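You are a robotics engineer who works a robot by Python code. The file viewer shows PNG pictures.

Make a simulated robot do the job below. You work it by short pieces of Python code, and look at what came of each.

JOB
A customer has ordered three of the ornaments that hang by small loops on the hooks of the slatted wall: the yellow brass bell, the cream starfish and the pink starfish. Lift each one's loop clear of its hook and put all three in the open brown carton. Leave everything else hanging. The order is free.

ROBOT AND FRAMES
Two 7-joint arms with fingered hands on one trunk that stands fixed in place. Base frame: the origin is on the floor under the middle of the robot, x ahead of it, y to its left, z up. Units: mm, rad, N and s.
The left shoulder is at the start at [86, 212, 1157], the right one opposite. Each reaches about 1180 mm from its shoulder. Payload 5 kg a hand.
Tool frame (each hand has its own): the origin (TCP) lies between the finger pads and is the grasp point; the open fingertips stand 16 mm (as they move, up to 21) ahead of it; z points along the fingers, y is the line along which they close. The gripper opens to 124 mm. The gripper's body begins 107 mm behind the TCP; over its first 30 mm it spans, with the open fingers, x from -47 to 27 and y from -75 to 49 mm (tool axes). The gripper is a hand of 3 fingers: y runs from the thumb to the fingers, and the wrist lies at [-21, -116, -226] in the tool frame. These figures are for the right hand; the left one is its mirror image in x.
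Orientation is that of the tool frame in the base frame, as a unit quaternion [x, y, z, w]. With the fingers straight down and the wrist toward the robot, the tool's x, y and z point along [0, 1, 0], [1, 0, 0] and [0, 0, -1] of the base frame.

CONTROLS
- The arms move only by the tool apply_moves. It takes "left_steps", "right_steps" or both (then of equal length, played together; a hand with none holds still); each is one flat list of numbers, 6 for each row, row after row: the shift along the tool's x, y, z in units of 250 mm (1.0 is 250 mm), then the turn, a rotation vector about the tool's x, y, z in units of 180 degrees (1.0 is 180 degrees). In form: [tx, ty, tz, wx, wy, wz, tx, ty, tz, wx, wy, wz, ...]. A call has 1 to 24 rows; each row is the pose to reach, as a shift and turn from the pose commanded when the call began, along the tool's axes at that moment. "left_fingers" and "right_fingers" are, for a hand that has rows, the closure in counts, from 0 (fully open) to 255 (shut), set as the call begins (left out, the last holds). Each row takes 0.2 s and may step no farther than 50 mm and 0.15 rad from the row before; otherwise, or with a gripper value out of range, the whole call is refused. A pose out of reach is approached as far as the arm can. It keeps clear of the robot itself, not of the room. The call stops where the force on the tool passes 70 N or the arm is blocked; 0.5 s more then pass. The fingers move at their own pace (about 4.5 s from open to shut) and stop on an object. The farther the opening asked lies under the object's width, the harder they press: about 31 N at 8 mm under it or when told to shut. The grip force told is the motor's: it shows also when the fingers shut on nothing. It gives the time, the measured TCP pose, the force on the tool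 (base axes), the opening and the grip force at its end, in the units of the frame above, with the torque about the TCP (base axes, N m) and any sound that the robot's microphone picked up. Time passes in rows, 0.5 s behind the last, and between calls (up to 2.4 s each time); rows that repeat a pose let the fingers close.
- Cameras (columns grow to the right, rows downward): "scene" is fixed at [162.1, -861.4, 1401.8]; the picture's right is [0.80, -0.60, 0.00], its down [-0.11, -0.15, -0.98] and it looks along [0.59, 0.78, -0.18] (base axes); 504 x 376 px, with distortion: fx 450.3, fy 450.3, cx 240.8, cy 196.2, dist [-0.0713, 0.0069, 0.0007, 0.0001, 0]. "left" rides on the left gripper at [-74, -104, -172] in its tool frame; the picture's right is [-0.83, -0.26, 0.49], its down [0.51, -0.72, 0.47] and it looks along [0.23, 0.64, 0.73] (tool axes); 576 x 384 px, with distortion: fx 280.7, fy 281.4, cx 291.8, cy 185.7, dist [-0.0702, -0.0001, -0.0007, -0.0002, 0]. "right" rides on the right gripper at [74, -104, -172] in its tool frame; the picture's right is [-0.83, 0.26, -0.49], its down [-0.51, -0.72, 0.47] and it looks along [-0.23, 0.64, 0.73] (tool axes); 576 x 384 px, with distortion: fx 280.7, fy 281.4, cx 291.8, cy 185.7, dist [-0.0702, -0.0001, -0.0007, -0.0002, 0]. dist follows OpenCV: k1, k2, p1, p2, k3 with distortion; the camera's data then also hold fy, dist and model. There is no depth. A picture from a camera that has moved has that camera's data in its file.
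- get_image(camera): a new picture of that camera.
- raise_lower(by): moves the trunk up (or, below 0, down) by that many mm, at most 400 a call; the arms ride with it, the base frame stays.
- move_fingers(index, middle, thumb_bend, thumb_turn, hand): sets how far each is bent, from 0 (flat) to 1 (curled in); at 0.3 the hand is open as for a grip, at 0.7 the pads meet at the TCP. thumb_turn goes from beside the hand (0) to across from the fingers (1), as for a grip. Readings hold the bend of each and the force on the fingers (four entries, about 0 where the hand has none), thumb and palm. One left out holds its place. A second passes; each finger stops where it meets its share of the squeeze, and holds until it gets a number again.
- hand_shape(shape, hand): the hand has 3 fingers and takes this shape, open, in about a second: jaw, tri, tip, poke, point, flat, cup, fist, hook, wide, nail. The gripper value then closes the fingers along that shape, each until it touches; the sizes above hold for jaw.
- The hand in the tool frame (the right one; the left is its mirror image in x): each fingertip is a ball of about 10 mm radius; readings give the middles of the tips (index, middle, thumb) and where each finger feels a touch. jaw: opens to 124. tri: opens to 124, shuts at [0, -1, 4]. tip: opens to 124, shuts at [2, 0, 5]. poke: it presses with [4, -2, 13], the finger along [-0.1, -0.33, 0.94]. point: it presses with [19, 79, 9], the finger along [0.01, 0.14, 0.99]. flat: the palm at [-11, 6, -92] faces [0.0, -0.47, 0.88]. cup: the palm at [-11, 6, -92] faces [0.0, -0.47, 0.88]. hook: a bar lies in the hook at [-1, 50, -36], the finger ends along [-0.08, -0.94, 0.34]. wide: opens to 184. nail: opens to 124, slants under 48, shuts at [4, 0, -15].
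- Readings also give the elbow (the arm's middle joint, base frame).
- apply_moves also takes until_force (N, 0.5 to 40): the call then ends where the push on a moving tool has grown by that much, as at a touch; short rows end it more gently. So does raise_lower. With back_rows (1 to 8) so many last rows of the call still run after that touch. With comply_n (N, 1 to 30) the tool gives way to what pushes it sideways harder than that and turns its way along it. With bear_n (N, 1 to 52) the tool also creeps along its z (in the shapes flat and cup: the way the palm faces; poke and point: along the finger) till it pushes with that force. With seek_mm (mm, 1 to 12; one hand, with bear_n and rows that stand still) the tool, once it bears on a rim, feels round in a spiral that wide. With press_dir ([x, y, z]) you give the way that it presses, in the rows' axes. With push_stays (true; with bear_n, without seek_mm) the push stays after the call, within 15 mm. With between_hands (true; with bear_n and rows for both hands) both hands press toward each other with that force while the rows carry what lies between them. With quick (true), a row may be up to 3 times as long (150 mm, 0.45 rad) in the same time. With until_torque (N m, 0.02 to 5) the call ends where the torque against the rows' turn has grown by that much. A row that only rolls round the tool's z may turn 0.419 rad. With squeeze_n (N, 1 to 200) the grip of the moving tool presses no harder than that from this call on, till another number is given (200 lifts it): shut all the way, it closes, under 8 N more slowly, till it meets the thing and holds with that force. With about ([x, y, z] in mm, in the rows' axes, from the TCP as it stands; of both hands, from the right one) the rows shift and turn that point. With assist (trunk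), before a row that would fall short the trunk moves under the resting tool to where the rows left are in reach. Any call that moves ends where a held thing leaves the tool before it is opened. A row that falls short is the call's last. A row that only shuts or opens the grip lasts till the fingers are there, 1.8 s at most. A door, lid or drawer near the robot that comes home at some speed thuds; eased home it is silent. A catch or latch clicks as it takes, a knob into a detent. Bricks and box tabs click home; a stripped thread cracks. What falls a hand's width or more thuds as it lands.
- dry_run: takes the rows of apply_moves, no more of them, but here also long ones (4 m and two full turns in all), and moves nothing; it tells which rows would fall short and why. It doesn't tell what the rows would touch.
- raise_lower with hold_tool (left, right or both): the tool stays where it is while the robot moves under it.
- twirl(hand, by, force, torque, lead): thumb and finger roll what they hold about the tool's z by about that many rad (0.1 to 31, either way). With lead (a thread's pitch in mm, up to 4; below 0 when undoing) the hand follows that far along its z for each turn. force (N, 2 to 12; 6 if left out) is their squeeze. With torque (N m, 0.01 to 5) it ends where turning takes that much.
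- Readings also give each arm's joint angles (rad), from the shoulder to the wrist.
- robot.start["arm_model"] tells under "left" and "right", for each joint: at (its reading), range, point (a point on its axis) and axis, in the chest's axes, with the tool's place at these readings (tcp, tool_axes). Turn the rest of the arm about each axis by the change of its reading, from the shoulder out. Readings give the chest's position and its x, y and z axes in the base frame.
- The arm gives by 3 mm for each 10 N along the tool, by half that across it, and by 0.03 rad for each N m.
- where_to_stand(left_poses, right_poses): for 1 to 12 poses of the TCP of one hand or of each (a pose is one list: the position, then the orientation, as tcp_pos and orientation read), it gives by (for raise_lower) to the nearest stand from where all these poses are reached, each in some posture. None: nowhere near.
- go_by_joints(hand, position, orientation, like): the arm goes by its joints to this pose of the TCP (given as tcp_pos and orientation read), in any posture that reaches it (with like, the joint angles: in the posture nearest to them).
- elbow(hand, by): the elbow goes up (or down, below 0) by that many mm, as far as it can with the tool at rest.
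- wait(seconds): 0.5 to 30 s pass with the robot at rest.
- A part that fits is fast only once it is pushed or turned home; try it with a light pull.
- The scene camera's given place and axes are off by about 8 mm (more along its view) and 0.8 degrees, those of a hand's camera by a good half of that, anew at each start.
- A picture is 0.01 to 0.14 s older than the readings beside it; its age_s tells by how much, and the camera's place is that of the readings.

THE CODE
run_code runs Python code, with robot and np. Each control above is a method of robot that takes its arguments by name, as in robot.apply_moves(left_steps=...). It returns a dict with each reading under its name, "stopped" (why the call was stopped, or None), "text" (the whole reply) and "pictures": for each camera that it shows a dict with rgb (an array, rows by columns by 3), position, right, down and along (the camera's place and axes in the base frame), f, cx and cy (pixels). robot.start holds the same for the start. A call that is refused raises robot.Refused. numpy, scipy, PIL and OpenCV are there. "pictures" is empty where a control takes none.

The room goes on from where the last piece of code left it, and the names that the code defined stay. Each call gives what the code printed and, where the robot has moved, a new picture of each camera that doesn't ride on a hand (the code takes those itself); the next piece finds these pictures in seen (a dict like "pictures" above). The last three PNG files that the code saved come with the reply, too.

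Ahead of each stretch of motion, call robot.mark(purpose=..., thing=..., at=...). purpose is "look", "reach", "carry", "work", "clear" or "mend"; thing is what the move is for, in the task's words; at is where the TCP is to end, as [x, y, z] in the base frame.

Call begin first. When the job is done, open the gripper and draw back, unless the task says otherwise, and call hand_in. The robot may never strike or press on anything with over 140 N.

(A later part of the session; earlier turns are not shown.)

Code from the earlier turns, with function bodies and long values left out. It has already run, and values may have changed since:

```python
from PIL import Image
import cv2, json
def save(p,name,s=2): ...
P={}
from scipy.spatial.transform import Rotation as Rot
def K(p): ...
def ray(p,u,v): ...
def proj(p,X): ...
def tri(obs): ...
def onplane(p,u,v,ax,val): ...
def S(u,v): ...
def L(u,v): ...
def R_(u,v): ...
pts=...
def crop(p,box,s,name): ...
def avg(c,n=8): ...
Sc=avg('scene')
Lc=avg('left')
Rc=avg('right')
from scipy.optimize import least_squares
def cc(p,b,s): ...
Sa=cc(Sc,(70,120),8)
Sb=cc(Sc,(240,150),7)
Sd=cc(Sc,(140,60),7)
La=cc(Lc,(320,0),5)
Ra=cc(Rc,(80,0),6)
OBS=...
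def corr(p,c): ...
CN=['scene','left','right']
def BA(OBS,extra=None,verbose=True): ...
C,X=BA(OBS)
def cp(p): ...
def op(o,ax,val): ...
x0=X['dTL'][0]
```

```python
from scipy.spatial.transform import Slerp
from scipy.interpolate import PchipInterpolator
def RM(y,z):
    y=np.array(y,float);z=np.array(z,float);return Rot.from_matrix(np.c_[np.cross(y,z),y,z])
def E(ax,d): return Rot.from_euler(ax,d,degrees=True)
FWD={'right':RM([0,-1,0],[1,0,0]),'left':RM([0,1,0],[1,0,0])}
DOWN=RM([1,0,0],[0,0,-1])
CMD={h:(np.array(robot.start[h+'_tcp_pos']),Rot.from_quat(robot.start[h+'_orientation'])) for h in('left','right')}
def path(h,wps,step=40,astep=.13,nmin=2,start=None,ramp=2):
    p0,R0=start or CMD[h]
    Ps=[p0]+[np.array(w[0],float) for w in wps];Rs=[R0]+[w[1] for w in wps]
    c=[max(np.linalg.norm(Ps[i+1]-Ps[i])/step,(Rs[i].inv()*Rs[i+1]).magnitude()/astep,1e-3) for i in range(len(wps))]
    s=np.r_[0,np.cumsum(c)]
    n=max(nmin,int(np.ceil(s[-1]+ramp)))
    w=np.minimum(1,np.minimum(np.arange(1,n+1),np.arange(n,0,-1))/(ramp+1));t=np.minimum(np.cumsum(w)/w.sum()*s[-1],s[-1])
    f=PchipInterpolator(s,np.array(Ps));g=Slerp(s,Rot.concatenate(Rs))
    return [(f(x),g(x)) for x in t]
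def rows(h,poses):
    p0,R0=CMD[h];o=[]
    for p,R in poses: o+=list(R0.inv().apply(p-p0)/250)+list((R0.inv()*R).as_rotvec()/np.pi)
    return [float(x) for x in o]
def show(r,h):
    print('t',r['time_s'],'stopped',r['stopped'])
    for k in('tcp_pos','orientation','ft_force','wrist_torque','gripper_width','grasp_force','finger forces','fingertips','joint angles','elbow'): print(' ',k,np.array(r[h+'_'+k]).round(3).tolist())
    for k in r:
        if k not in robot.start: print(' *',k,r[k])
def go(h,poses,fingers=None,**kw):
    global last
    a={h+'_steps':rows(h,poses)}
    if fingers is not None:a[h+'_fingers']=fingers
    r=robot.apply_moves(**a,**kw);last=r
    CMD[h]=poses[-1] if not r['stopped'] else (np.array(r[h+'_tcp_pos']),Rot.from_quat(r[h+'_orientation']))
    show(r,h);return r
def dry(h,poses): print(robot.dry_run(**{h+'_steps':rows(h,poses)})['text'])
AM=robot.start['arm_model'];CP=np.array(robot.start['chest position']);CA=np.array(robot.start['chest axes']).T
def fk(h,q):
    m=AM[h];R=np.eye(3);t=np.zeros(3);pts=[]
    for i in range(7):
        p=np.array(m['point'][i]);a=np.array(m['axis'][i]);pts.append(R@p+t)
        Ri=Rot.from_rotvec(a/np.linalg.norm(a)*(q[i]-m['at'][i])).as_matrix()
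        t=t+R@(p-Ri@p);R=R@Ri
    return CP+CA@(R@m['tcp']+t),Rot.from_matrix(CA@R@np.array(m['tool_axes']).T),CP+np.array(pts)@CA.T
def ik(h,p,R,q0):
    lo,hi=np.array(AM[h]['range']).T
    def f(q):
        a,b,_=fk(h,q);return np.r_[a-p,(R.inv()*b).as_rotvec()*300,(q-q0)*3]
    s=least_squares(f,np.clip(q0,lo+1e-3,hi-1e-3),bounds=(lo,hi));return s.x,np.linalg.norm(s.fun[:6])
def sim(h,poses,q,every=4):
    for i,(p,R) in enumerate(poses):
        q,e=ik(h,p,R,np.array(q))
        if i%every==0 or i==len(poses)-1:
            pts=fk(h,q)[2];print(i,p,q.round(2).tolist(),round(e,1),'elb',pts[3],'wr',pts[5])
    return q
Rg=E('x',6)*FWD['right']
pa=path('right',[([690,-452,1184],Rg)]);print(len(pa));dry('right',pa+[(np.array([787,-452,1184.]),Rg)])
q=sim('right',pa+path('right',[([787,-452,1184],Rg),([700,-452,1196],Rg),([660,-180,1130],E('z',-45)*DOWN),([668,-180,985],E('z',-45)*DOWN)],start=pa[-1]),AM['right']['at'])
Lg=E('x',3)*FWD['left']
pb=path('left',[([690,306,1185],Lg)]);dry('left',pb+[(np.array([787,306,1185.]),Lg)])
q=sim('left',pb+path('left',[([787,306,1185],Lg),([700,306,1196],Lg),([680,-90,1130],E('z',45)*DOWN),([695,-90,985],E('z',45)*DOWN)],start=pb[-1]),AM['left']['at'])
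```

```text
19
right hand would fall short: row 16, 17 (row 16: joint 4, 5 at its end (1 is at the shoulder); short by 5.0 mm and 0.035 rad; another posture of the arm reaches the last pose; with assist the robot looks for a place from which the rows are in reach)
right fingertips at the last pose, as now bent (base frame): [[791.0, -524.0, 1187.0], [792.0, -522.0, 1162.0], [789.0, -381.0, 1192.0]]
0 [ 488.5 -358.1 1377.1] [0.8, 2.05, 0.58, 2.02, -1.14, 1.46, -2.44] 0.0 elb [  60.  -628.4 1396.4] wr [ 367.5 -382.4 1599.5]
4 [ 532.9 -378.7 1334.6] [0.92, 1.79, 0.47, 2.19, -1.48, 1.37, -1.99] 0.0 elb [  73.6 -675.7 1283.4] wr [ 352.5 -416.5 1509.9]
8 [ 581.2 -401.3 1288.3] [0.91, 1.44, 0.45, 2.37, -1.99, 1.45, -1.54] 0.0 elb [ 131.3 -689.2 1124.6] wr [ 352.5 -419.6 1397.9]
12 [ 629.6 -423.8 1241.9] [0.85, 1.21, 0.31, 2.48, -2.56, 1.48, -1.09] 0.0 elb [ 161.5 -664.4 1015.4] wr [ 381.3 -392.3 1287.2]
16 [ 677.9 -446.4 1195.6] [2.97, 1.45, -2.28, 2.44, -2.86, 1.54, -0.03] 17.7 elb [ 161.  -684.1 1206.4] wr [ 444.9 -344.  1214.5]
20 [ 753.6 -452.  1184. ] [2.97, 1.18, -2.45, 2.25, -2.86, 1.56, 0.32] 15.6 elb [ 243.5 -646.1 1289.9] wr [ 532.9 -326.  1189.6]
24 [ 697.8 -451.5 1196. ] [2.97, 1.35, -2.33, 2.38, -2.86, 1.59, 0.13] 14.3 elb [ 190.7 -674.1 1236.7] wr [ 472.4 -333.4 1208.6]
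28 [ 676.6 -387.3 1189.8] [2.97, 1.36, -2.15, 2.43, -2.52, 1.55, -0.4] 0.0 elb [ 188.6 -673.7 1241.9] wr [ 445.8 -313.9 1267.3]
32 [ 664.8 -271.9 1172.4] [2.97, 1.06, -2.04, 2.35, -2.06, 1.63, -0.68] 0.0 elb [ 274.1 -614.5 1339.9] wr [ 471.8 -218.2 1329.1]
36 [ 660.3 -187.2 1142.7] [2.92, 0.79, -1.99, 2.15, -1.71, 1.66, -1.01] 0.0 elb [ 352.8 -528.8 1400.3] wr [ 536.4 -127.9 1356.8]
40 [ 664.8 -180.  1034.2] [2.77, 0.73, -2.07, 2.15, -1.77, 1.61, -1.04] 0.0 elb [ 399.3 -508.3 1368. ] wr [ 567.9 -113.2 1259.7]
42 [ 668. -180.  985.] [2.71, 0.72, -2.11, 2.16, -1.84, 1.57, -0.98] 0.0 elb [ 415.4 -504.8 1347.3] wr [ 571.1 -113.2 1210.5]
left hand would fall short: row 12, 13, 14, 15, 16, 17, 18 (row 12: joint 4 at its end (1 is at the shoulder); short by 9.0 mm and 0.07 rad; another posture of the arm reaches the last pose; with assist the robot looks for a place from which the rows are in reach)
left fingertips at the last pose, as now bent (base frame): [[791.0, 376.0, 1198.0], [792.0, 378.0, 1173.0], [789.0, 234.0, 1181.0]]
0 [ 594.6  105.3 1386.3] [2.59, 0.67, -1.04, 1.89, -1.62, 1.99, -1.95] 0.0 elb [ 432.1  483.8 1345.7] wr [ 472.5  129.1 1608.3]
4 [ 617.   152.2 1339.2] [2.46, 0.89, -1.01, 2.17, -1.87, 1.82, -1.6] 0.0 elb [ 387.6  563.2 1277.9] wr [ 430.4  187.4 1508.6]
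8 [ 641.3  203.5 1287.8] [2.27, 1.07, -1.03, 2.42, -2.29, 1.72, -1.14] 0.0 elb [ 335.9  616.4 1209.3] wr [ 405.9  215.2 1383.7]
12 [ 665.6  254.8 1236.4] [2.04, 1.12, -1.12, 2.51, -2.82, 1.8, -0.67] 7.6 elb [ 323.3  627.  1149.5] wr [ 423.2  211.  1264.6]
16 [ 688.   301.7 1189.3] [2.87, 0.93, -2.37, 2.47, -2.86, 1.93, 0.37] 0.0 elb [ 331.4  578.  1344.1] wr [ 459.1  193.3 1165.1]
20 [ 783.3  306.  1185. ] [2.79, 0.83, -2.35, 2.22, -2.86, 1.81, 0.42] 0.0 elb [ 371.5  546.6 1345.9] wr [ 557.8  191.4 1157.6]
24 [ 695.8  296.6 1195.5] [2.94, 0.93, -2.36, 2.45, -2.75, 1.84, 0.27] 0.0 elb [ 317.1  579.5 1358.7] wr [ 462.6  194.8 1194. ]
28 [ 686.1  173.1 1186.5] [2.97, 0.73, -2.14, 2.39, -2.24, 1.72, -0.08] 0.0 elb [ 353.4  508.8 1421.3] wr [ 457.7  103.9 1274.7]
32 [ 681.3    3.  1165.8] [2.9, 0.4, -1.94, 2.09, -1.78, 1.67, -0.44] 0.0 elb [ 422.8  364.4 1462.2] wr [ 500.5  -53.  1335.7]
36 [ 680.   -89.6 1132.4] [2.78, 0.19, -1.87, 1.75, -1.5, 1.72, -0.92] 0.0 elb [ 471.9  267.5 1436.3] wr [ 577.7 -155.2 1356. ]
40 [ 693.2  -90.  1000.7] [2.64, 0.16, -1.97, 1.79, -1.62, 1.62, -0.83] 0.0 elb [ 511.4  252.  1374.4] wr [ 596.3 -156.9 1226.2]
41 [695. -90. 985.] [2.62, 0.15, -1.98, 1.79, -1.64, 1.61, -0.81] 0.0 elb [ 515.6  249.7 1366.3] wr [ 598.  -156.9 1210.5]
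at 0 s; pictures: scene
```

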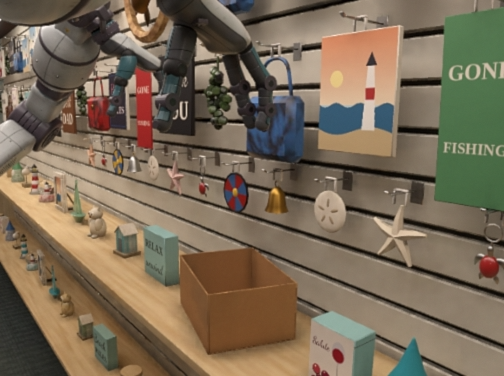

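```python
def scan(h,p,R):
    lo,hi=np.array(AM[h]['range']).T
    q=np.array([.5,1.2,.3,2.3,-2.5,1.5,-1.])
    for q3 in(1.2,.8,.4,0,-.4,-.8,-1.2,-1.6,-2,-2.4):
        def f(v):
            a,b,_=fk(h,v);return np.r_[a-p,(R.inv()*b).as_rotvec()*300,(v[2]-q3)*300]
        s=least_squares(f,q);q=s.x
        print('   ',q.round(2).tolist(),'margin',round(min((q-lo).min(),(hi-q).min()),2),'err',round(np.linalg.norm(s.fun),1),fk(h,q)[2][3])
for n,h,p,R in(('cream','right',[787,-452,1184],Rg),('cream pre','right',[715,-452,1190],Rg),('bell','right',[787,-150,1200],FWD['right']),('bell pre','right',[700,-150,1200],FWD['right']),('pink','left',[787,306,1185],Lg),('pink pre','left',[715,306,1190],Lg),('pink R','right',[787,300,1185],Rg)):
    print(n);scan(h,np.array(p,float),R)
```

```text
cream
    [-0.64, 1.89, 1.2, 2.18, -3.01, 1.54, 0.17] margin -0.14 err 0.0 [ 259.4 -656.8 1209.7]
    [-0.31, 1.96, 0.8, 2.18, -2.95, 1.51, 0.31] margin -0.08 err 0.0 [ 260.3 -644.7 1271.7]
    [-0.02, 2.16, 0.4, 2.18, -2.86, 1.45, 0.56] margin 0.01 err 0.0 [ 267.8 -601.8 1371.4]
    [0.11, 2.65, -0.0, 2.18, -2.72, 1.26, 1.07] margin -0.08 err 0.0 [ 304.  -439.6 1519.8]
    [-0.02, 3.3, -0.4, 2.18, -2.73, 0.96, 1.8] margin -0.73 err 0.0 [ 376.8 -152.8 1534.2]
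    [-0.31, 3.69, -0.8, 2.18, -2.91, 0.8, 2.43] margin -1.13 err 0.0 [ 424.4   15.8 1408.6]
    [-0.64, 3.87, -1.2, 2.18, -3.11, 0.75, 2.92] margin -1.3 err 0.0 [ 445.3   79.8 1279.7]
    [-0.99, 3.91, -1.6, 2.18, -3.29, 0.77, 3.33] margin -1.35 err 0.0 [ 453.3   94.8 1162.7]
    [-1.34, 3.85, -2.0, 2.18, -3.43, 0.83, 3.72] margin -1.29 err 0.0 [ 452.2   74.3 1044.2]
    [-1.67, 3.65, -2.4, 2.18, -3.55, 0.95, 4.15] margin -1.15 err 0.0 [437.9  -0.3 912. ]
cream pre
    [-0.6, 1.77, 1.2, 2.35, -3.01, 1.6, 0.12] margin -0.15 err 0.0 [ 206.8 -675.4 1195.3]
    [-0.24, 1.82, 0.8, 2.35, -2.97, 1.58, 0.22] margin -0.11 err 0.0 [ 205.9 -670.1 1238.2]
    [0.08, 1.97, 0.4, 2.35, -2.91, 1.55, 0.41] margin -0.05 err 0.0 [ 208.1 -647.9 1318.4]
    [0.24, 2.46, -0.0, 2.35, -2.79, 1.39, 0.93] margin 0.08 err 0.0 [ 238.5 -512.9 1499.5]
    [0.08, 3.26, -0.4, 2.35, -2.8, 1.06, 1.8] margin -0.7 err 0.0 [ 338.6 -168.9 1563. ]
    [-0.24, 3.71, -0.8, 2.35, -2.98, 0.91, 2.48] margin -1.15 err 0.0 [ 404.4   24.1 1426.5]
    [-0.6, 3.9, -1.2, 2.35, -3.15, 0.89, 2.94] margin -1.33 err 0.0 [ 432.2   90.8 1290.4]
    [-0.97, 3.94, -1.6, 2.35, -3.29, 0.91, 3.3] margin -1.38 err 0.0 [ 443.6  105.8 1169.7]
    [-1.34, 3.88, -2.0, 2.35, -3.4, 0.97, 3.66] margin -1.32 err 0.0 [ 444.3   85.2 1047. ]
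    [-1.7, 3.67, -2.4, 2.35, -3.5, 1.09, 4.08] margin -1.1 err 0.0 [428.7   6.7 905.2]
bell
    [-0.63, 2.55, 1.2, 2.13, -2.79, 2.07, 0.33] margin -0.07 err 0.0 [ 476.5 -452.3 1298.3]
    [-0.28, 2.75, 0.8, 2.13, -2.45, 1.88, 0.7] margin -0.18 err 0.0 [ 440.8 -373.1 1437.3]
    [0.02, 3.18, 0.4, 2.13, -2.14, 1.45, 1.07] margin -0.62 err 0.0 [ 363.1 -178.4 1547.6]
    [0.16, 3.85, -0.0, 2.13, -1.95, 0.79, 1.44] margin -1.29 err 0.0 [ 262.2   98.9 1476.9]
    [0.02, 4.28, -0.4, 2.13, -2.01, 0.36, 1.78] margin -1.71 err 0.0 [ 225.2  215.5 1322.8]
    [-0.28, 4.43, -0.8, 2.13, -2.32, 0.19, 2.19] margin -1.87 err 0.0 [ 219.5  239.9 1242.7]
    [-0.63, 4.49, -1.2, 2.13, -2.85, 0.13, 2.78] margin -1.92 err 0.0 [ 219.1  246.2 1196.8]
    [-0.99, 4.5, -1.6, 2.13, -3.45, 0.13, 3.43] margin -1.94 err 0.0 [ 220.1  247.6 1161.4]
    [-1.34, 4.48, -2.0, 2.13, -3.9, 0.18, 3.92] margin -1.92 err 0.0 [ 222.4  245.7 1125.3]
    [-1.68, 4.42, -2.4, 2.13, -4.17, 0.27, 4.25] margin -1.85 err 0.0 [ 227.3  238.1 1076.7]
bell pre
    [-0.59, 2.54, 1.2, 2.33, -2.71, 2.24, 0.41] margin -0.24 err 0.0 [ 468.5 -456.7 1312.1]
    [-0.2, 2.76, 0.8, 2.33, -2.34, 1.99, 0.83] margin -0.19 err 0.0 [ 419.3 -367.3 1465.6]
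    [0.16, 3.31, 0.4, 2.33, -2.04, 1.41, 1.23] margin -0.74 err 0.0 [ 300.3 -120.4 1576.8]
    [0.39, 4.25, -0.0, 2.33, -2.04, 0.45, 1.8] margin -1.69 err 0.0 [ 157.4  216.3 1360.1]
    [0.16, 4.58, -0.4, 2.33, -2.74, 0.19, 2.65] margin -2.02 err 0.0 [ 145.1  259.9 1214. ]
    [-0.2, 4.64, -0.8, 2.33, -3.1, 0.17, 3.04] margin -2.07 err 0.0 [ 145.6  262.4 1184.2]
    [-0.59, 4.66, -1.2, 2.33, -3.27, 0.17, 3.23] margin -2.09 err 0.0 [ 146.1  262.9 1170.6]
    [-0.98, 4.66, -1.6, 2.33, -3.4, 0.18, 3.36] margin -2.09 err 0.0 [ 146.5  263.  1160.6]
    [-1.37, 4.65, -2.0, 2.33, -3.51, 0.18, 3.49] margin -2.09 err 0.0 [ 147.1  262.9 1150.4]
    [-1.75, 4.63, -2.4, 2.33, -3.66, 0.2, 3.65] margin -2.07 err 0.0 [ 148.2  262.3 1135.7]
pink
    [-0.69, 2.18, 1.2, 2.21, -3.04, 1.85, 0.15] margin -0.18 err 0.0 [ 374.4  584.7 1239.2]
    [-0.36, 2.31, 0.8, 2.21, -2.86, 1.81, 0.41] margin 0.0 err 0.0 [ 373.   547.2 1342.6]
    [-0.09, 2.62, 0.4, 2.21, -2.63, 1.65, 0.79] margin -0.06 err 0.0 [ 368.6  435.3 1473.3]
    [0.04, 3.22, 0.0, 2.21, -2.41, 1.26, 1.32] margin -0.65 err 0.0 [ 358.1  172.8 1550.8]
    [-0.09, 3.79, -0.4, 2.21, -2.43, 0.83, 1.86] margin -1.23 err 0.0 [ 348.4  -67.7 1446.9]
    [-0.36, 4.07, -0.8, 2.21, -2.61, 0.62, 2.31] margin -1.51 err 0.0 [ 344.6 -158.5 1321.3]
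    [-0.69, 4.19, -1.2, 2.21, -2.85, 0.52, 2.7] margin -1.62 err 0.0 [ 343.3 -187.5 1229. ]
    [-1.03, 4.22, -1.6, 2.21, -3.09, 0.49, 3.07] margin -1.65 err 0.0 [ 343.  -194.  1152.4]
    [-1.37, 4.18, -2.0, 2.21, -3.35, 0.51, 3.45] margin -1.61 err 0.0 [ 343.3 -185.1 1074.6]
    [-1.69, 4.05, -2.4, 2.21, -3.63, 0.59, 3.89] margin -1.48 err 0.0 [ 344.6 -150.8  978.3]
pink pre
    [-0.66, 2.11, 1.2, 2.39, -3.04, 1.97, 0.14] margin -0.17 err 0.0 [ 347.5  604.3 1237.8]
    [-0.32, 2.23, 0.8, 2.39, -2.87, 1.92, 0.4] margin -0.01 err 0.0 [ 344.8  571.4 1338.5]
    [-0.02, 2.56, 0.4, 2.39, -2.63, 1.76, 0.79] margin 0.01 err 0.0 [ 338.1  462.4 1478.7]
    [0.12, 3.25, 0.0, 2.39, -2.42, 1.31, 1.41] margin -0.68 err 0.0 [ 322.7  159.6 1571.8]
    [-0.02, 3.89, -0.4, 2.39, -2.51, 0.85, 2.02] margin -1.33 err 0.0 [ 311.6 -105.6 1439. ]
    [-0.32, 4.17, -0.8, 2.39, -2.73, 0.67, 2.47] margin -1.6 err 0.0 [ 309.2 -185.7 1309.4]
    [-0.66, 4.27, -1.2, 2.39, -2.93, 0.61, 2.8] margin -1.71 err 0.0 [ 309.1 -208.5 1224.1]
    [-1.02, 4.3, -1.6, 2.39, -3.11, 0.59, 3.08] margin -1.73 err 0.0 [ 309.7 -213.4 1155.8]
    [-1.37, 4.27, -2.0, 2.39, -3.31, 0.6, 3.37] margin -1.7 err 0.0 [ 310.8 -206.7 1086.2]
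    [-1.71, 4.14, -2.4, 2.39, -3.53, 0.66, 3.73] margin -1.58 err 0.0 [ 313.1 -179.5  996.4]
pink R
    [-0.62, 3.53, 1.2, 1.24, -2.35, 2.06, 0.51] margin -0.97 err 0.0 [ 489.    -0.1 1305.5]
    [-0.26, 3.74, 0.8, 1.24, -1.74, 1.69, 0.7] margin -1.17 err 0.0 [ 383.6   77.1 1396.9]
    [0.06, 4.08, 0.4, 1.24, -1.13, 1.25, 0.64] margin -1.52 err 0.0 [ 246.   181.7 1378.7]
    [0.22, 4.44, 0.0, 1.24, -0.46, 0.97, 0.33] margin -1.87 err 0.0 [ 162.8  247.7 1268. ]
    [0.06, 4.6, -0.4, 1.24, -0.11, 0.92, 0.13] margin -2.03 err 0.0 [ 148.   260.7 1202.8]
    [-0.26, 4.64, -0.8, 1.24, 0.01, 0.92, 0.05] margin -2.07 err 0.0 [ 146.5  262.5 1180.1]
    [-0.62, 4.66, -1.2, 1.24, 0.07, 0.92, 0.02] margin -2.09 err 0.0 [ 146.4  262.9 1168.5]
    [-0.99, 4.66, -1.6, 1.24, 0.12, 0.92, -0.01] margin -2.09 err 0.0 [ 146.6  263.  1159.7]
    [-1.36, 4.65, -2.0, 1.24, 0.17, 0.93, -0.04] margin -2.09 err 0.0 [ 147.1  262.9 1150.8]
    [-1.72, 4.64, -2.4, 1.24, 0.23, 0.93, -0.08] margin -2.07 err 0.0 [ 148.2  262.4 1138.3]
at 0 s; pictures: none, as the robot has not moved
```

```python
from scipy.optimize import minimize
def GR(h,yaw,pitch,roll): return E('z',yaw)*E('y',pitch)*E('x',roll)*FWD[h]
for yaw,pitch in((0,8),(0,12),(8,8),(8,12),(0,18)):
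    R=GR('right',yaw,pitch,6);g=np.array([787,-452,1184.]);pre=g-R.apply([0,0,70])
    pa=path('right',[(pre,R)])
    print('R',yaw,pitch);dry('right',pa+[(g,R),(g+[0,0,12],R),(g+[-70,0,12],R)])
    R=GR('left',-yaw,pitch,2);g=np.array([787,306,1185.]);pre=g-R.apply([0,0,70])
    pa=path('left',[(pre,R)])
    print('L',yaw,pitch);dry('left',pa+[(g,R),(g+[0,0,12],R),(g+[-70,0,12],R)])
```

```text
R 0 8
every row is in reach
right fingertips at the last pose, as now bent (base frame): [[721.0, -524.0, 1198.0], [719.0, -522.0, 1173.0], [720.0, -381.0, 1204.0]]
L 0 8
every row is in reach
left fingertips at the last pose, as now bent (base frame): [[722.0, 377.0, 1208.0], [720.0, 377.0, 1183.0], [719.0, 234.0, 1194.0]]
R 0 12
every row is in reach
right fingertips at the last pose, as now bent (base frame): [[721.0, -524.0, 1198.0], [717.0, -522.0, 1173.0], [721.0, -381.0, 1204.0]]
L 0 12
every row is in reach
left fingertips at the last pose, as now bent (base frame): [[723.0, 377.0, 1207.0], [719.0, 377.0, 1183.0], [718.0, 234.0, 1194.0]]
R 8 8
every row is in reach
right fingertips at the last pose, as now bent (base frame): [[731.0, -522.0, 1198.0], [728.0, -521.0, 1173.0], [710.0, -381.0, 1204.0]]
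L 8 8
every row is in reach
left fingertips at the last pose, as now bent (base frame): [[732.0, 375.0, 1208.0], [730.0, 376.0, 1183.0], [709.0, 235.0, 1194.0]]
R 8 12
every row is in reach
right fingertips at the last pose, as now bent (base frame): [[731.0, -522.0, 1198.0], [727.0, -521.0, 1173.0], [711.0, -381.0, 1204.0]]
L 8 12
every row is in reach
left fingertips at the last pose, as now bent (base frame): [[733.0, 375.0, 1207.0], [729.0, 377.0, 1183.0], [708.0, 235.0, 1194.0]]
R 0 18
every row is in reach
right fingertips at the last pose, as now bent (base frame): [[721.0, -524.0, 1197.0], [715.0, -522.0, 1173.0], [721.0, -381.0, 1203.0]]
L 0 18
every row is in reach
left fingertips at the last pose, as now bent (base frame): [[724.0, 377.0, 1207.0], [717.0, 377.0, 1182.0], [718.0, 234.0, 1194.0]]
at 0 s; pictures: scene
```

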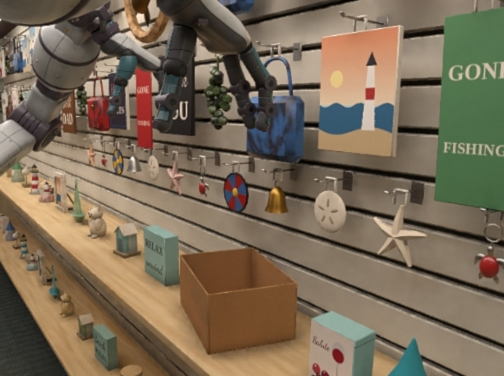

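```python
Rg=GR('right',0,10,6);g=np.array([787,-452,1183.]);pre=g-Rg.apply([0,0,70])
robot.mark(purpose='reach',thing='cream starfish',at=g.tolist())
r=go('right',path('right',[(pre,Rg)]),fingers=55)
def snap(c,n=4):
    p=avg(c,n);p['name']=c;return p
R1=snap('right');S1=snap('scene');save(R1,'a.png',2);crop(S1,(280,130,504,310),6,'b.png')
```

```text
t 4.1 stopped None
  tcp_pos [718.5, -451.5, 1194.4]
  orientation [0.765, -0.04, 0.642, -0.032]
  ft_force [-0.4, 0.2, -0.4]
  wrist_torque [-0.03, -0.04, -0.03]
  gripper_width 96.9
  grasp_force 0.1
  finger forces [0.0, 0.0, 0.1, 0.0, 0.1, 0.0]
  fingertips [[7.6, 58.6, 4.6], [-16.2, 58.0, 5.7], [-0.2, -60.0, 3.9]]
  joint angles [0.168, 1.988, 0.412, 2.327, -2.683, 1.494, 0.239]
  elbow [195.8, -641.4, 1336.2]
 * right joints allow a turn about the tool's z of [6.283, -0.175]
at 4 s; pictures: scene, a.png, b.png
```

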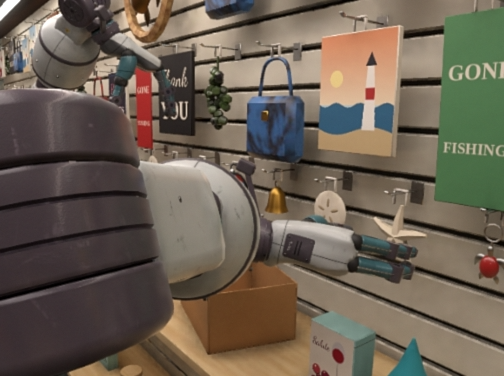

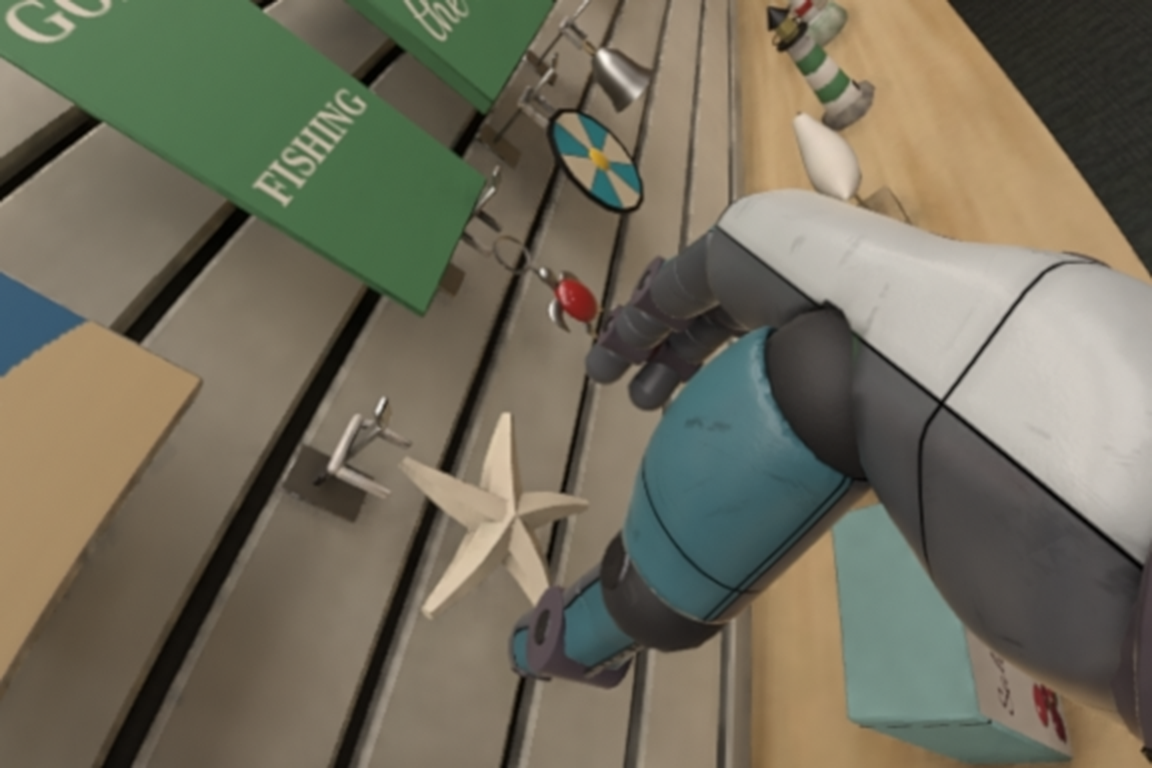

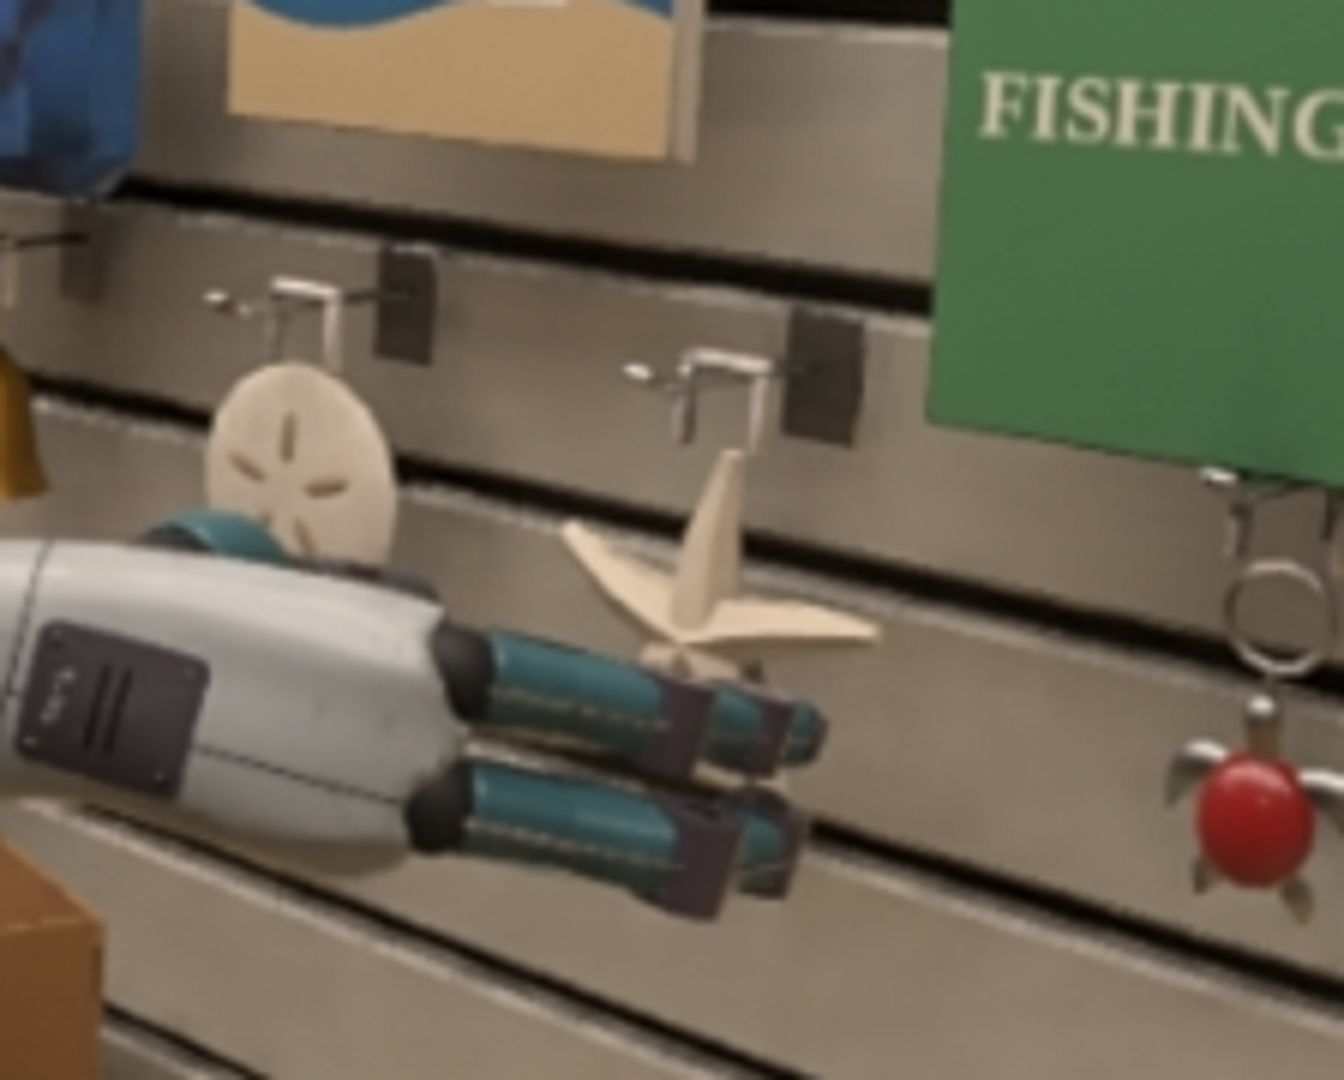

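```python
crop(R1,(130,170,330,330),7,'a.png')
```

```text
at 4 s; pictures: a.png
```

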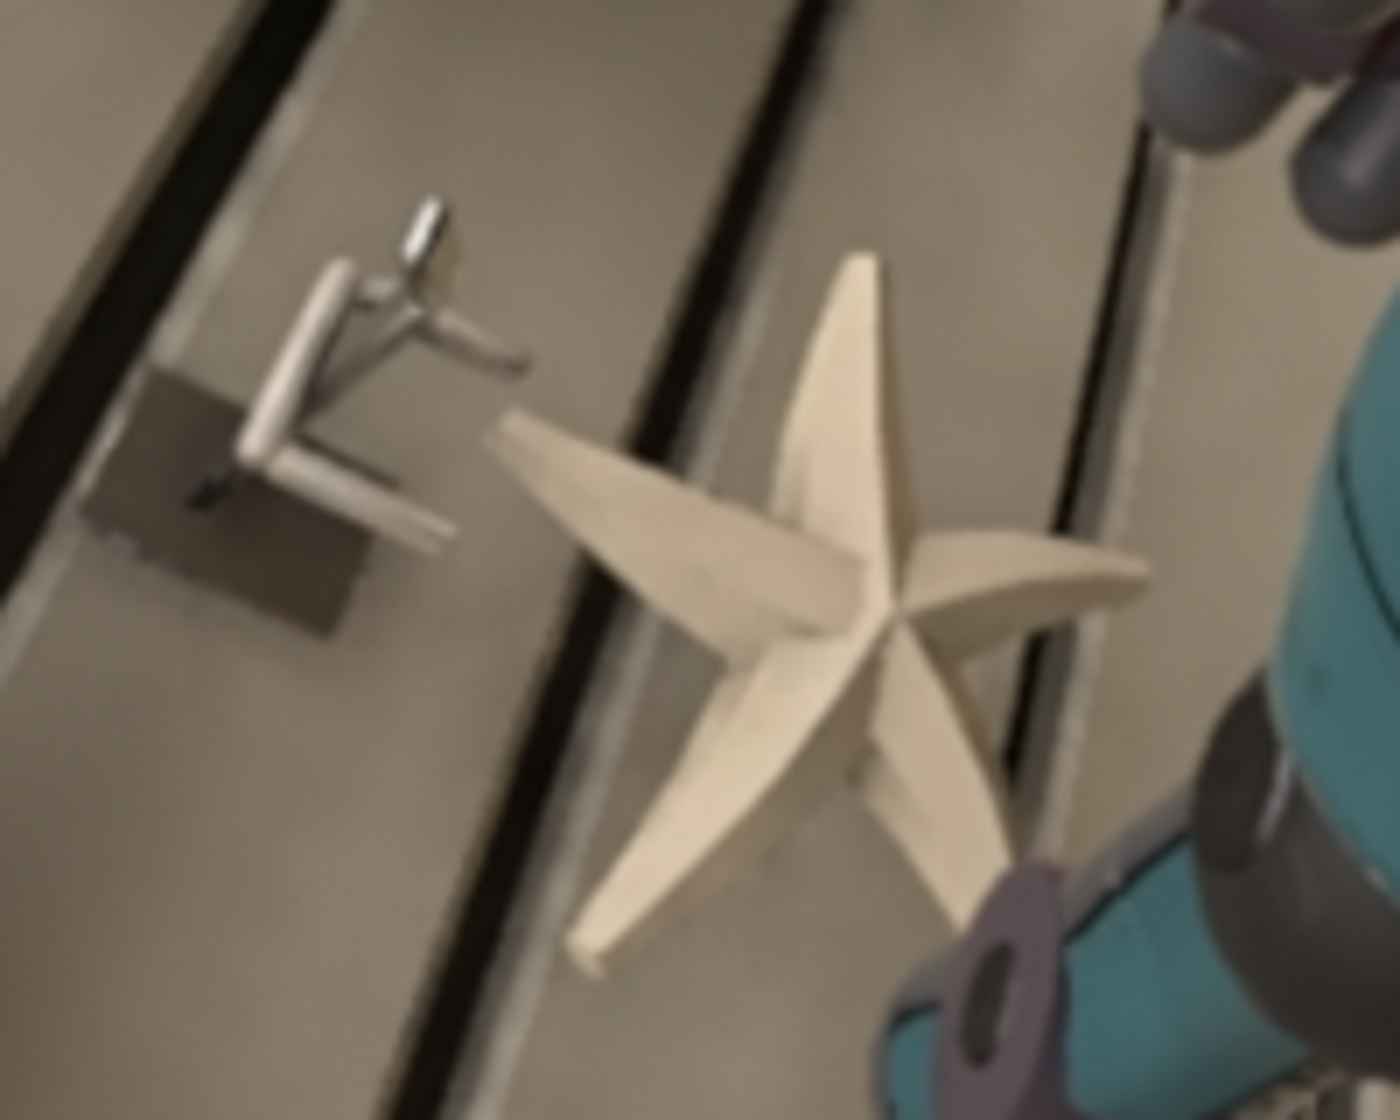

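```python
Rb=cc(R1,(130,170),7);R1f=cc(R1,(0,0),2)
OBS.update({'sTL':[Sb(1085,273),Rb(255,452)],'sTR':[Sb(1173,288),Rb(343,268)],'stop':[Sb(1135,388),Rb(503,424)],'sl':[Sb(943,477),Rb(586,958)],'sr':[Sb(1303,600),Rb(864,257)],'sbr':[Sb(1188,815),Rb(1145,576)],'sc':[Sb(1075,608),Rb(895,612)],'stip':[Sb(1012,292),Rb(438,206)],
'sBL':[Sb(1076,375),Rb(447,541)],'sBR':[Sb(1160,390),Rb(525,366)],'plTL':[Sb(1203,220),Rb(82,517)],'plBL':[Sb(1192,365),Rb(332,640)],'picBR':[Sb(1060,48),R1f(199,380)]})
C,X=BA(OBS)
for n,o in dict(bend=Rb(425,305),root=Rb(200,495)).items(): print(n,op(o,1,X['stip'][1]))
Rm=Rot.from_quat(last['right_orientation']);tp=np.array(last['right_tcp_pos'])
print((proj(cp(R1),tp+Rm.apply(last['right_fingertips']))-[130,170]+.5)*7)
print((proj(cp(S1),tp+Rm.apply(last['right_fingertips']))-[280,130]+.5)*6)
```

```text
scene [-1.8  3.7  3.2] [-0.42, -0.39, -0.24]
left [ 0.6 -1.8 -5.6] [0.06, 0.05, 0.07]
right [-0.1 -1.   0.7] [-0.01, 0.22, -0.08]
wheel [ 779.7   -2.2 1202.7] [0.0, 0.2, 0.2]
dollar [ 778.  -299.  1211.3] [0.2, 0.2, 0.2]
dTL [ 783.3 -288.  1273.5] [0.1, 0.4, 0.7]
dTR [ 785.  -310.8 1273.3] [0.2, 0.2]
wTL [ 782.4    9.2 1273.6] [0.3, 0.1]
wTR [ 782.   -13.6 1273.6] [0.7, 0.2]
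bTL [ 783.9 -139.  1272.8] [0.3, 0.0]
bTR [ 785.7 -160.9 1273.2] [0.1, 0.1]
btip [ 743.  -151.  1276.1] [0.1, 0.0]
dtip [ 743.7 -299.4 1275.5] [0.7, 0.4]
cFL [ 799.7  -46.6 1071.2] [0.3, 0.2, 0.1]
cFR [ 731.5 -270.7 1071.4] [0.3, 0.0, 0.2]
cNL [ 632.3    3.5 1071. ] [0.2, 0.3, 0.7]
cNR [ 564.3 -220.2 1071.5] [1.3, 1.5]
cNRb [ 565.  -220.4  956.2] [0.3, 1.0]
cNLb [631.5   4.2 956.4] [0.5, 0.3, 0.6]
turtle [ 779.9  146.4 1191.3] [0.0, 0.0]
sun [ 767.4 -318.4 1450. ] [0.2, 0.1]
lhtop [ 768.1 -390.6 1489.8] [0.0, 0.0]
lhred [ 767.1 -390.5 1423.6] [0.0, 0.0]
picBL [ 767.1 -280.6 1327.1] [0.2, 0.2]
picTR [ 771.  -437.  1523.1] [0.4, 0.3]
boxNL [ 647.2 -394.8 1069.7] [0.4, 0.5]
relaxFR [ 685.8  112.9 1081.9] [0.5, 0.3]
sTL [ 776.7 -442.1 1274. ] [0.1, 0.1]
sTR [ 775.7 -465.7 1274.5] [0.1, 0.0]
stop [ 775.9 -457.7 1250.2] [0.0, 0.0]
sl [ 776.6 -406.5 1219. ] [0.3, 0.1]
sr [ 775.4 -503.7 1212.5] [0.7, 0.3]
sbr [ 774.8 -480.5 1156.1] [0.1, 0.1]
sc [ 764.7 -453.6 1199.6] [0.2, 0.1]
stip [ 732.5 -454.  1276.3] [0.0, 0.0]
sBL [ 776.  -442.1 1250.9] [0.2, 0.1]
sBR [ 774.6 -464.9 1250.9] [0.2, 0.1]
plTL [ 821.8 -442.8 1281.9] [0.3, 0.1]
plBL [ 822.9 -442.1 1247.1] [0.1, 0.0]
picBR [ 760.8 -442.6 1327.3] [0.5, 0.1]
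bend [ 751.6 -454.  1269.4]
root [ 828.4 -454.  1269.3]
[[1216.8  138.4]
 [1361.3  239. ]
 [ 981.8 1138. ]]
[[778.8 742.3]
 [753.  834.1]
 [398.4 617.4]]
at 4 s; pictures: none, as the robot has not moved
```

```python
for h,p in(('right',Rc),('left',Lc)):
    T=np.array(robot.start[h+'_tcp_pos'])+Rot.from_quat(robot.start[h+'_orientation']).apply(robot.start[h+'_fingertips'])
    print(h,(proj(cp(p),T)+.5)*2,(proj(cp(Sc),T)-[140,60]+.5)*7)
OBS.update({'turtle2':[S(1467,800),R1f(576,300)],'greenBL':[S(1305,598),R1f(424,315)],
 'boxNL':[S(936,958),R_(504,467),R1f(990,721)],'boxFL':[S(996,934),R_(523,430),R1f(849,717)]})
def ex1(X):
    a=(X['wTL']+X['wTR'])/2;b=(X['bTL']+X['bTR'])/2;c=(X['dTL']+X['dTR'])/2;d=(X['sTL']+X['sTR'])/2
    return [(a-2*b+c)/2.5,(b-2*c+d)/2.5,(X['btip']-2*X['dtip']+X['stip'])/1.]
C1,X1=BA(OBS,verbose=False)
print({k:(v[:3],np.degrees(v[3:]).round(2).tolist()) for k,v in C1.items()})
for k in('btip','dtip','stip','turtle','turtle2','picBL','picBR'):print(k,X1[k])
C,X=BA(OBS,ex1)
print((proj(cp(R1),tp+Rm.apply(last['right_fingertips']))-[130,170]+.5)*7)
print((proj(cp(S1),tp+Rm.apply(last['right_fingertips']))-[280,130]+.5)*6)
print(Rm.inv().apply(R1['position']-tp),Rm.inv().apply(R1['along'])*1000, DOWN.inv().apply(Rc['along'])*1000)
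```

```text
right [[610.6 350.5]
 [653.2 377.4]
 [528.6 694.7]] [[764.8 448.8]
 [845.4 457.1]
 [143.9 449.9]]
left [[551.4 353.6]
 [509.8 382.1]
 [629.  687.8]] [[ 216.4  376.9]
 [ 182.   381.1]
 [-209.1  373.8]]
{'scene': (array([-2.8,  3.1,  2.8]), [-0.5, -0.41, -0.23]), 'left': (array([ 3. , -0.7, -6.9]), [0.07, 0.17, 0.12]), 'right': (array([-0.7,  1.9, -0.4]), [-0.11, 0.29, 0.01])}
btip [ 739.6 -153.1 1275.8]
dtip [ 740.1 -301.3 1275.4]
stip [ 734.2 -451.6 1275.2]
turtle [ 776.6  143.5 1191. ]
turtle2 [ 778.2 -599.7 1188.7]
picBL [ 763.3 -282.5 1326.6]
picBR [ 762.5 -440.1 1326.6]
scene [-2.2  3.6  2.4] [-0.49, -0.49, -0.21]
left [ 3.   0.5 -8.2] [0.13, 0.18, 0.19]
right [-0.2  3.  -0.3] [-0.1, 0.2, 0.01]
wheel [ 775.3   -4.9 1202.1] [0.2, 0.2, 0.2]
dollar [ 772.6 -301.4 1211.2] [0.3, 0.2, 0.3]
dTL [ 778.1 -290.6 1273.1] [0.2, 0.3, 0.5]
dTR [ 780.  -313.  1272.7] [0.1, 0.1]
wTL [ 778.2    6.6 1273.1] [0.2, 0.1]
wTR [ 777.7  -16.1 1273.1] [0.6, 0.2]
bTL [ 778.4 -142.1 1272.6] [0.5, 0.1]
bTR [ 780.2 -163.9 1272.9] [0.2, 0.1]
btip [ 738.9 -153.6 1275.4] [0.2, 0.2]
dtip [ 737.7 -302.2 1274.9] [0.4, 1.1]
cFL [ 794.8  -49.4 1071.3] [0.4, 0.2, 0.0]
cFR [ 726.3 -273.  1071.5] [0.6, 0.1, 0.3]
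cNL [ 628.     1.1 1071. ] [0.1, 0.4, 0.8]
cNR [ 560.6 -221.9 1071.6] [1.4, 1.9]
cNRb [ 561.3 -222.   956.5] [0.2, 0.6]
cNLb [627.1   1.7 956.7] [0.4, 0.2, 0.6]
turtle [ 775.8  143.8 1190.8] [0.2, 0.1]
sun [ 762.7 -320.6 1448.7] [0.1, 0.1]
lhtop [ 763.3 -392.7 1488.3] [0.0, 0.0]
lhred [ 762.2 -392.6 1422.4] [0.0, 0.0]
picBL [ 762.2 -282.9 1326.2] [0.1, 0.1]
picTR [ 766.  -438.9 1521.5] [0.4, 0.2]
boxNL [ 639.8 -395.4 1070.9] [2.4, 0.4, 0.3]
relaxFR [ 681.7  110.5 1081.7] [0.5, 0.3]
sTL [ 779.2 -438.8 1272.2] [0.1, 0.1]
sTR [ 778.2 -462.6 1272.7] [0.1, 0.0]
stop [ 778.4 -454.5 1248.3] [0.0, 0.0]
sl [ 779.2 -402.9 1216.9] [0.2, 0.1]
sr [ 778.  -500.8 1210.2] [0.6, 0.3]
sbr [ 777.5 -477.4 1153.4] [0.1, 0.1]
sc [ 767.3 -450.3 1197.2] [0.2, 0.1]
stip [ 735.2 -451.1 1274.4] [0.3, 0.2]
sBL [ 778.5 -438.8 1248.9] [0.2, 0.1]
sBR [ 777.1 -461.8 1248.9] [0.2, 0.1]
plTL [ 824.6 -439.5 1280.2] [0.3, 0.1]
plBL [ 825.7 -438.7 1245.1] [0.0, 0.0]
picBR [ 763.1 -439.4 1325.9] [0.5, 0.1]
turtle2 [ 778.8 -599.2 1187.9] [0.6, 0.5]
greenBL [ 767.3 -516.1 1268.8] [0.4, 0.2]
boxFL [ 690.6 -397.7 1071.5] [0.7, 1.2, 0.4]
[[1217.2  103.9]
 [1361.4  204.6]
 [ 984.8 1086.9]]
[[784.3 738. ]
 [758.4 829.8]
 [404.  613.4]]
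[  75.5 -102.8 -172.8] [-231.4  643.1  730. ] [-233.2  641.5  730.8]
at 4 s; pictures: none, as the robot has not moved
```

```python
g=np.array([781,-454,1186.])
robot.mark(purpose='reach',thing='cream starfish',at=g.tolist())
r=go('right',path('right',[(g,Rg)],step=20))
if not r['stopped']:
    r=go('right',[(g,Rg)],fingers=255,squeeze_n=8)
R2=snap('right');S2=snap('scene');crop(R2,(130,110,370,330),5,'a.png');crop(S2,(320,160,480,300),8,'b.png')
```

```text
t 5.8 stopped None
  tcp_pos [781.5, -454.0, 1186.3]
  orientation [0.766, -0.04, 0.641, -0.032]
  ft_force [0.8, 0.5, -0.3]
  wrist_torque [0.0, 0.01, 0.01]
  gripper_width 96.9
  grasp_force 0.1
  finger forces [0.0, 0.0, 0.0, 0.0, 0.1, 0.0]
  fingertips [[7.6, 58.6, 4.6], [-16.2, 58.0, 5.7], [-0.2, -60.0, 3.9]]
  joint angles [0.03, 2.105, 0.468, 2.176, -2.674, 1.408, 0.311]
  elbow [246.0, -615.1, 1364.0]
 * right joints allow a turn about the tool's z of [3.316, -0.349]
t 7.7 stopped None
  tcp_pos [781.2, -454.2, 1186.2]
  orientation [0.766, -0.04, 0.641, -0.032]
  ft_force [-0.4, -0.2, 1.0]
  wrist_torque [0.0, -0.03, -0.01]
  gripper_width 76.5
  grasp_force 8.6
  finger forces [3.8, 3.4, 0.1, 0.0, 6.8, 0.1]
  fingertips [[7.6, 51.3, 4.9], [-16.1, 43.1, 5.1], [-0.1, -48.6, 4.1]]
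  joint angles [0.03, 2.105, 0.466, 2.176, -2.674, 1.408, 0.309]
  elbow [246.0, -615.1, 1364.0]
 * left_mean force [0.01, 0.08, -0.16]
 * right_mean force [-0.12, 0.01, 0.17]
 * right_touch [[9.7, 43.7, 2.4], [-12.9, 36.6, 4.0], [3.1, -42.7, -0.9]]
 * right joints allow a turn about the tool's z of [3.316, -0.349]
at 8 s; pictures: scene, a.png, b.png
```

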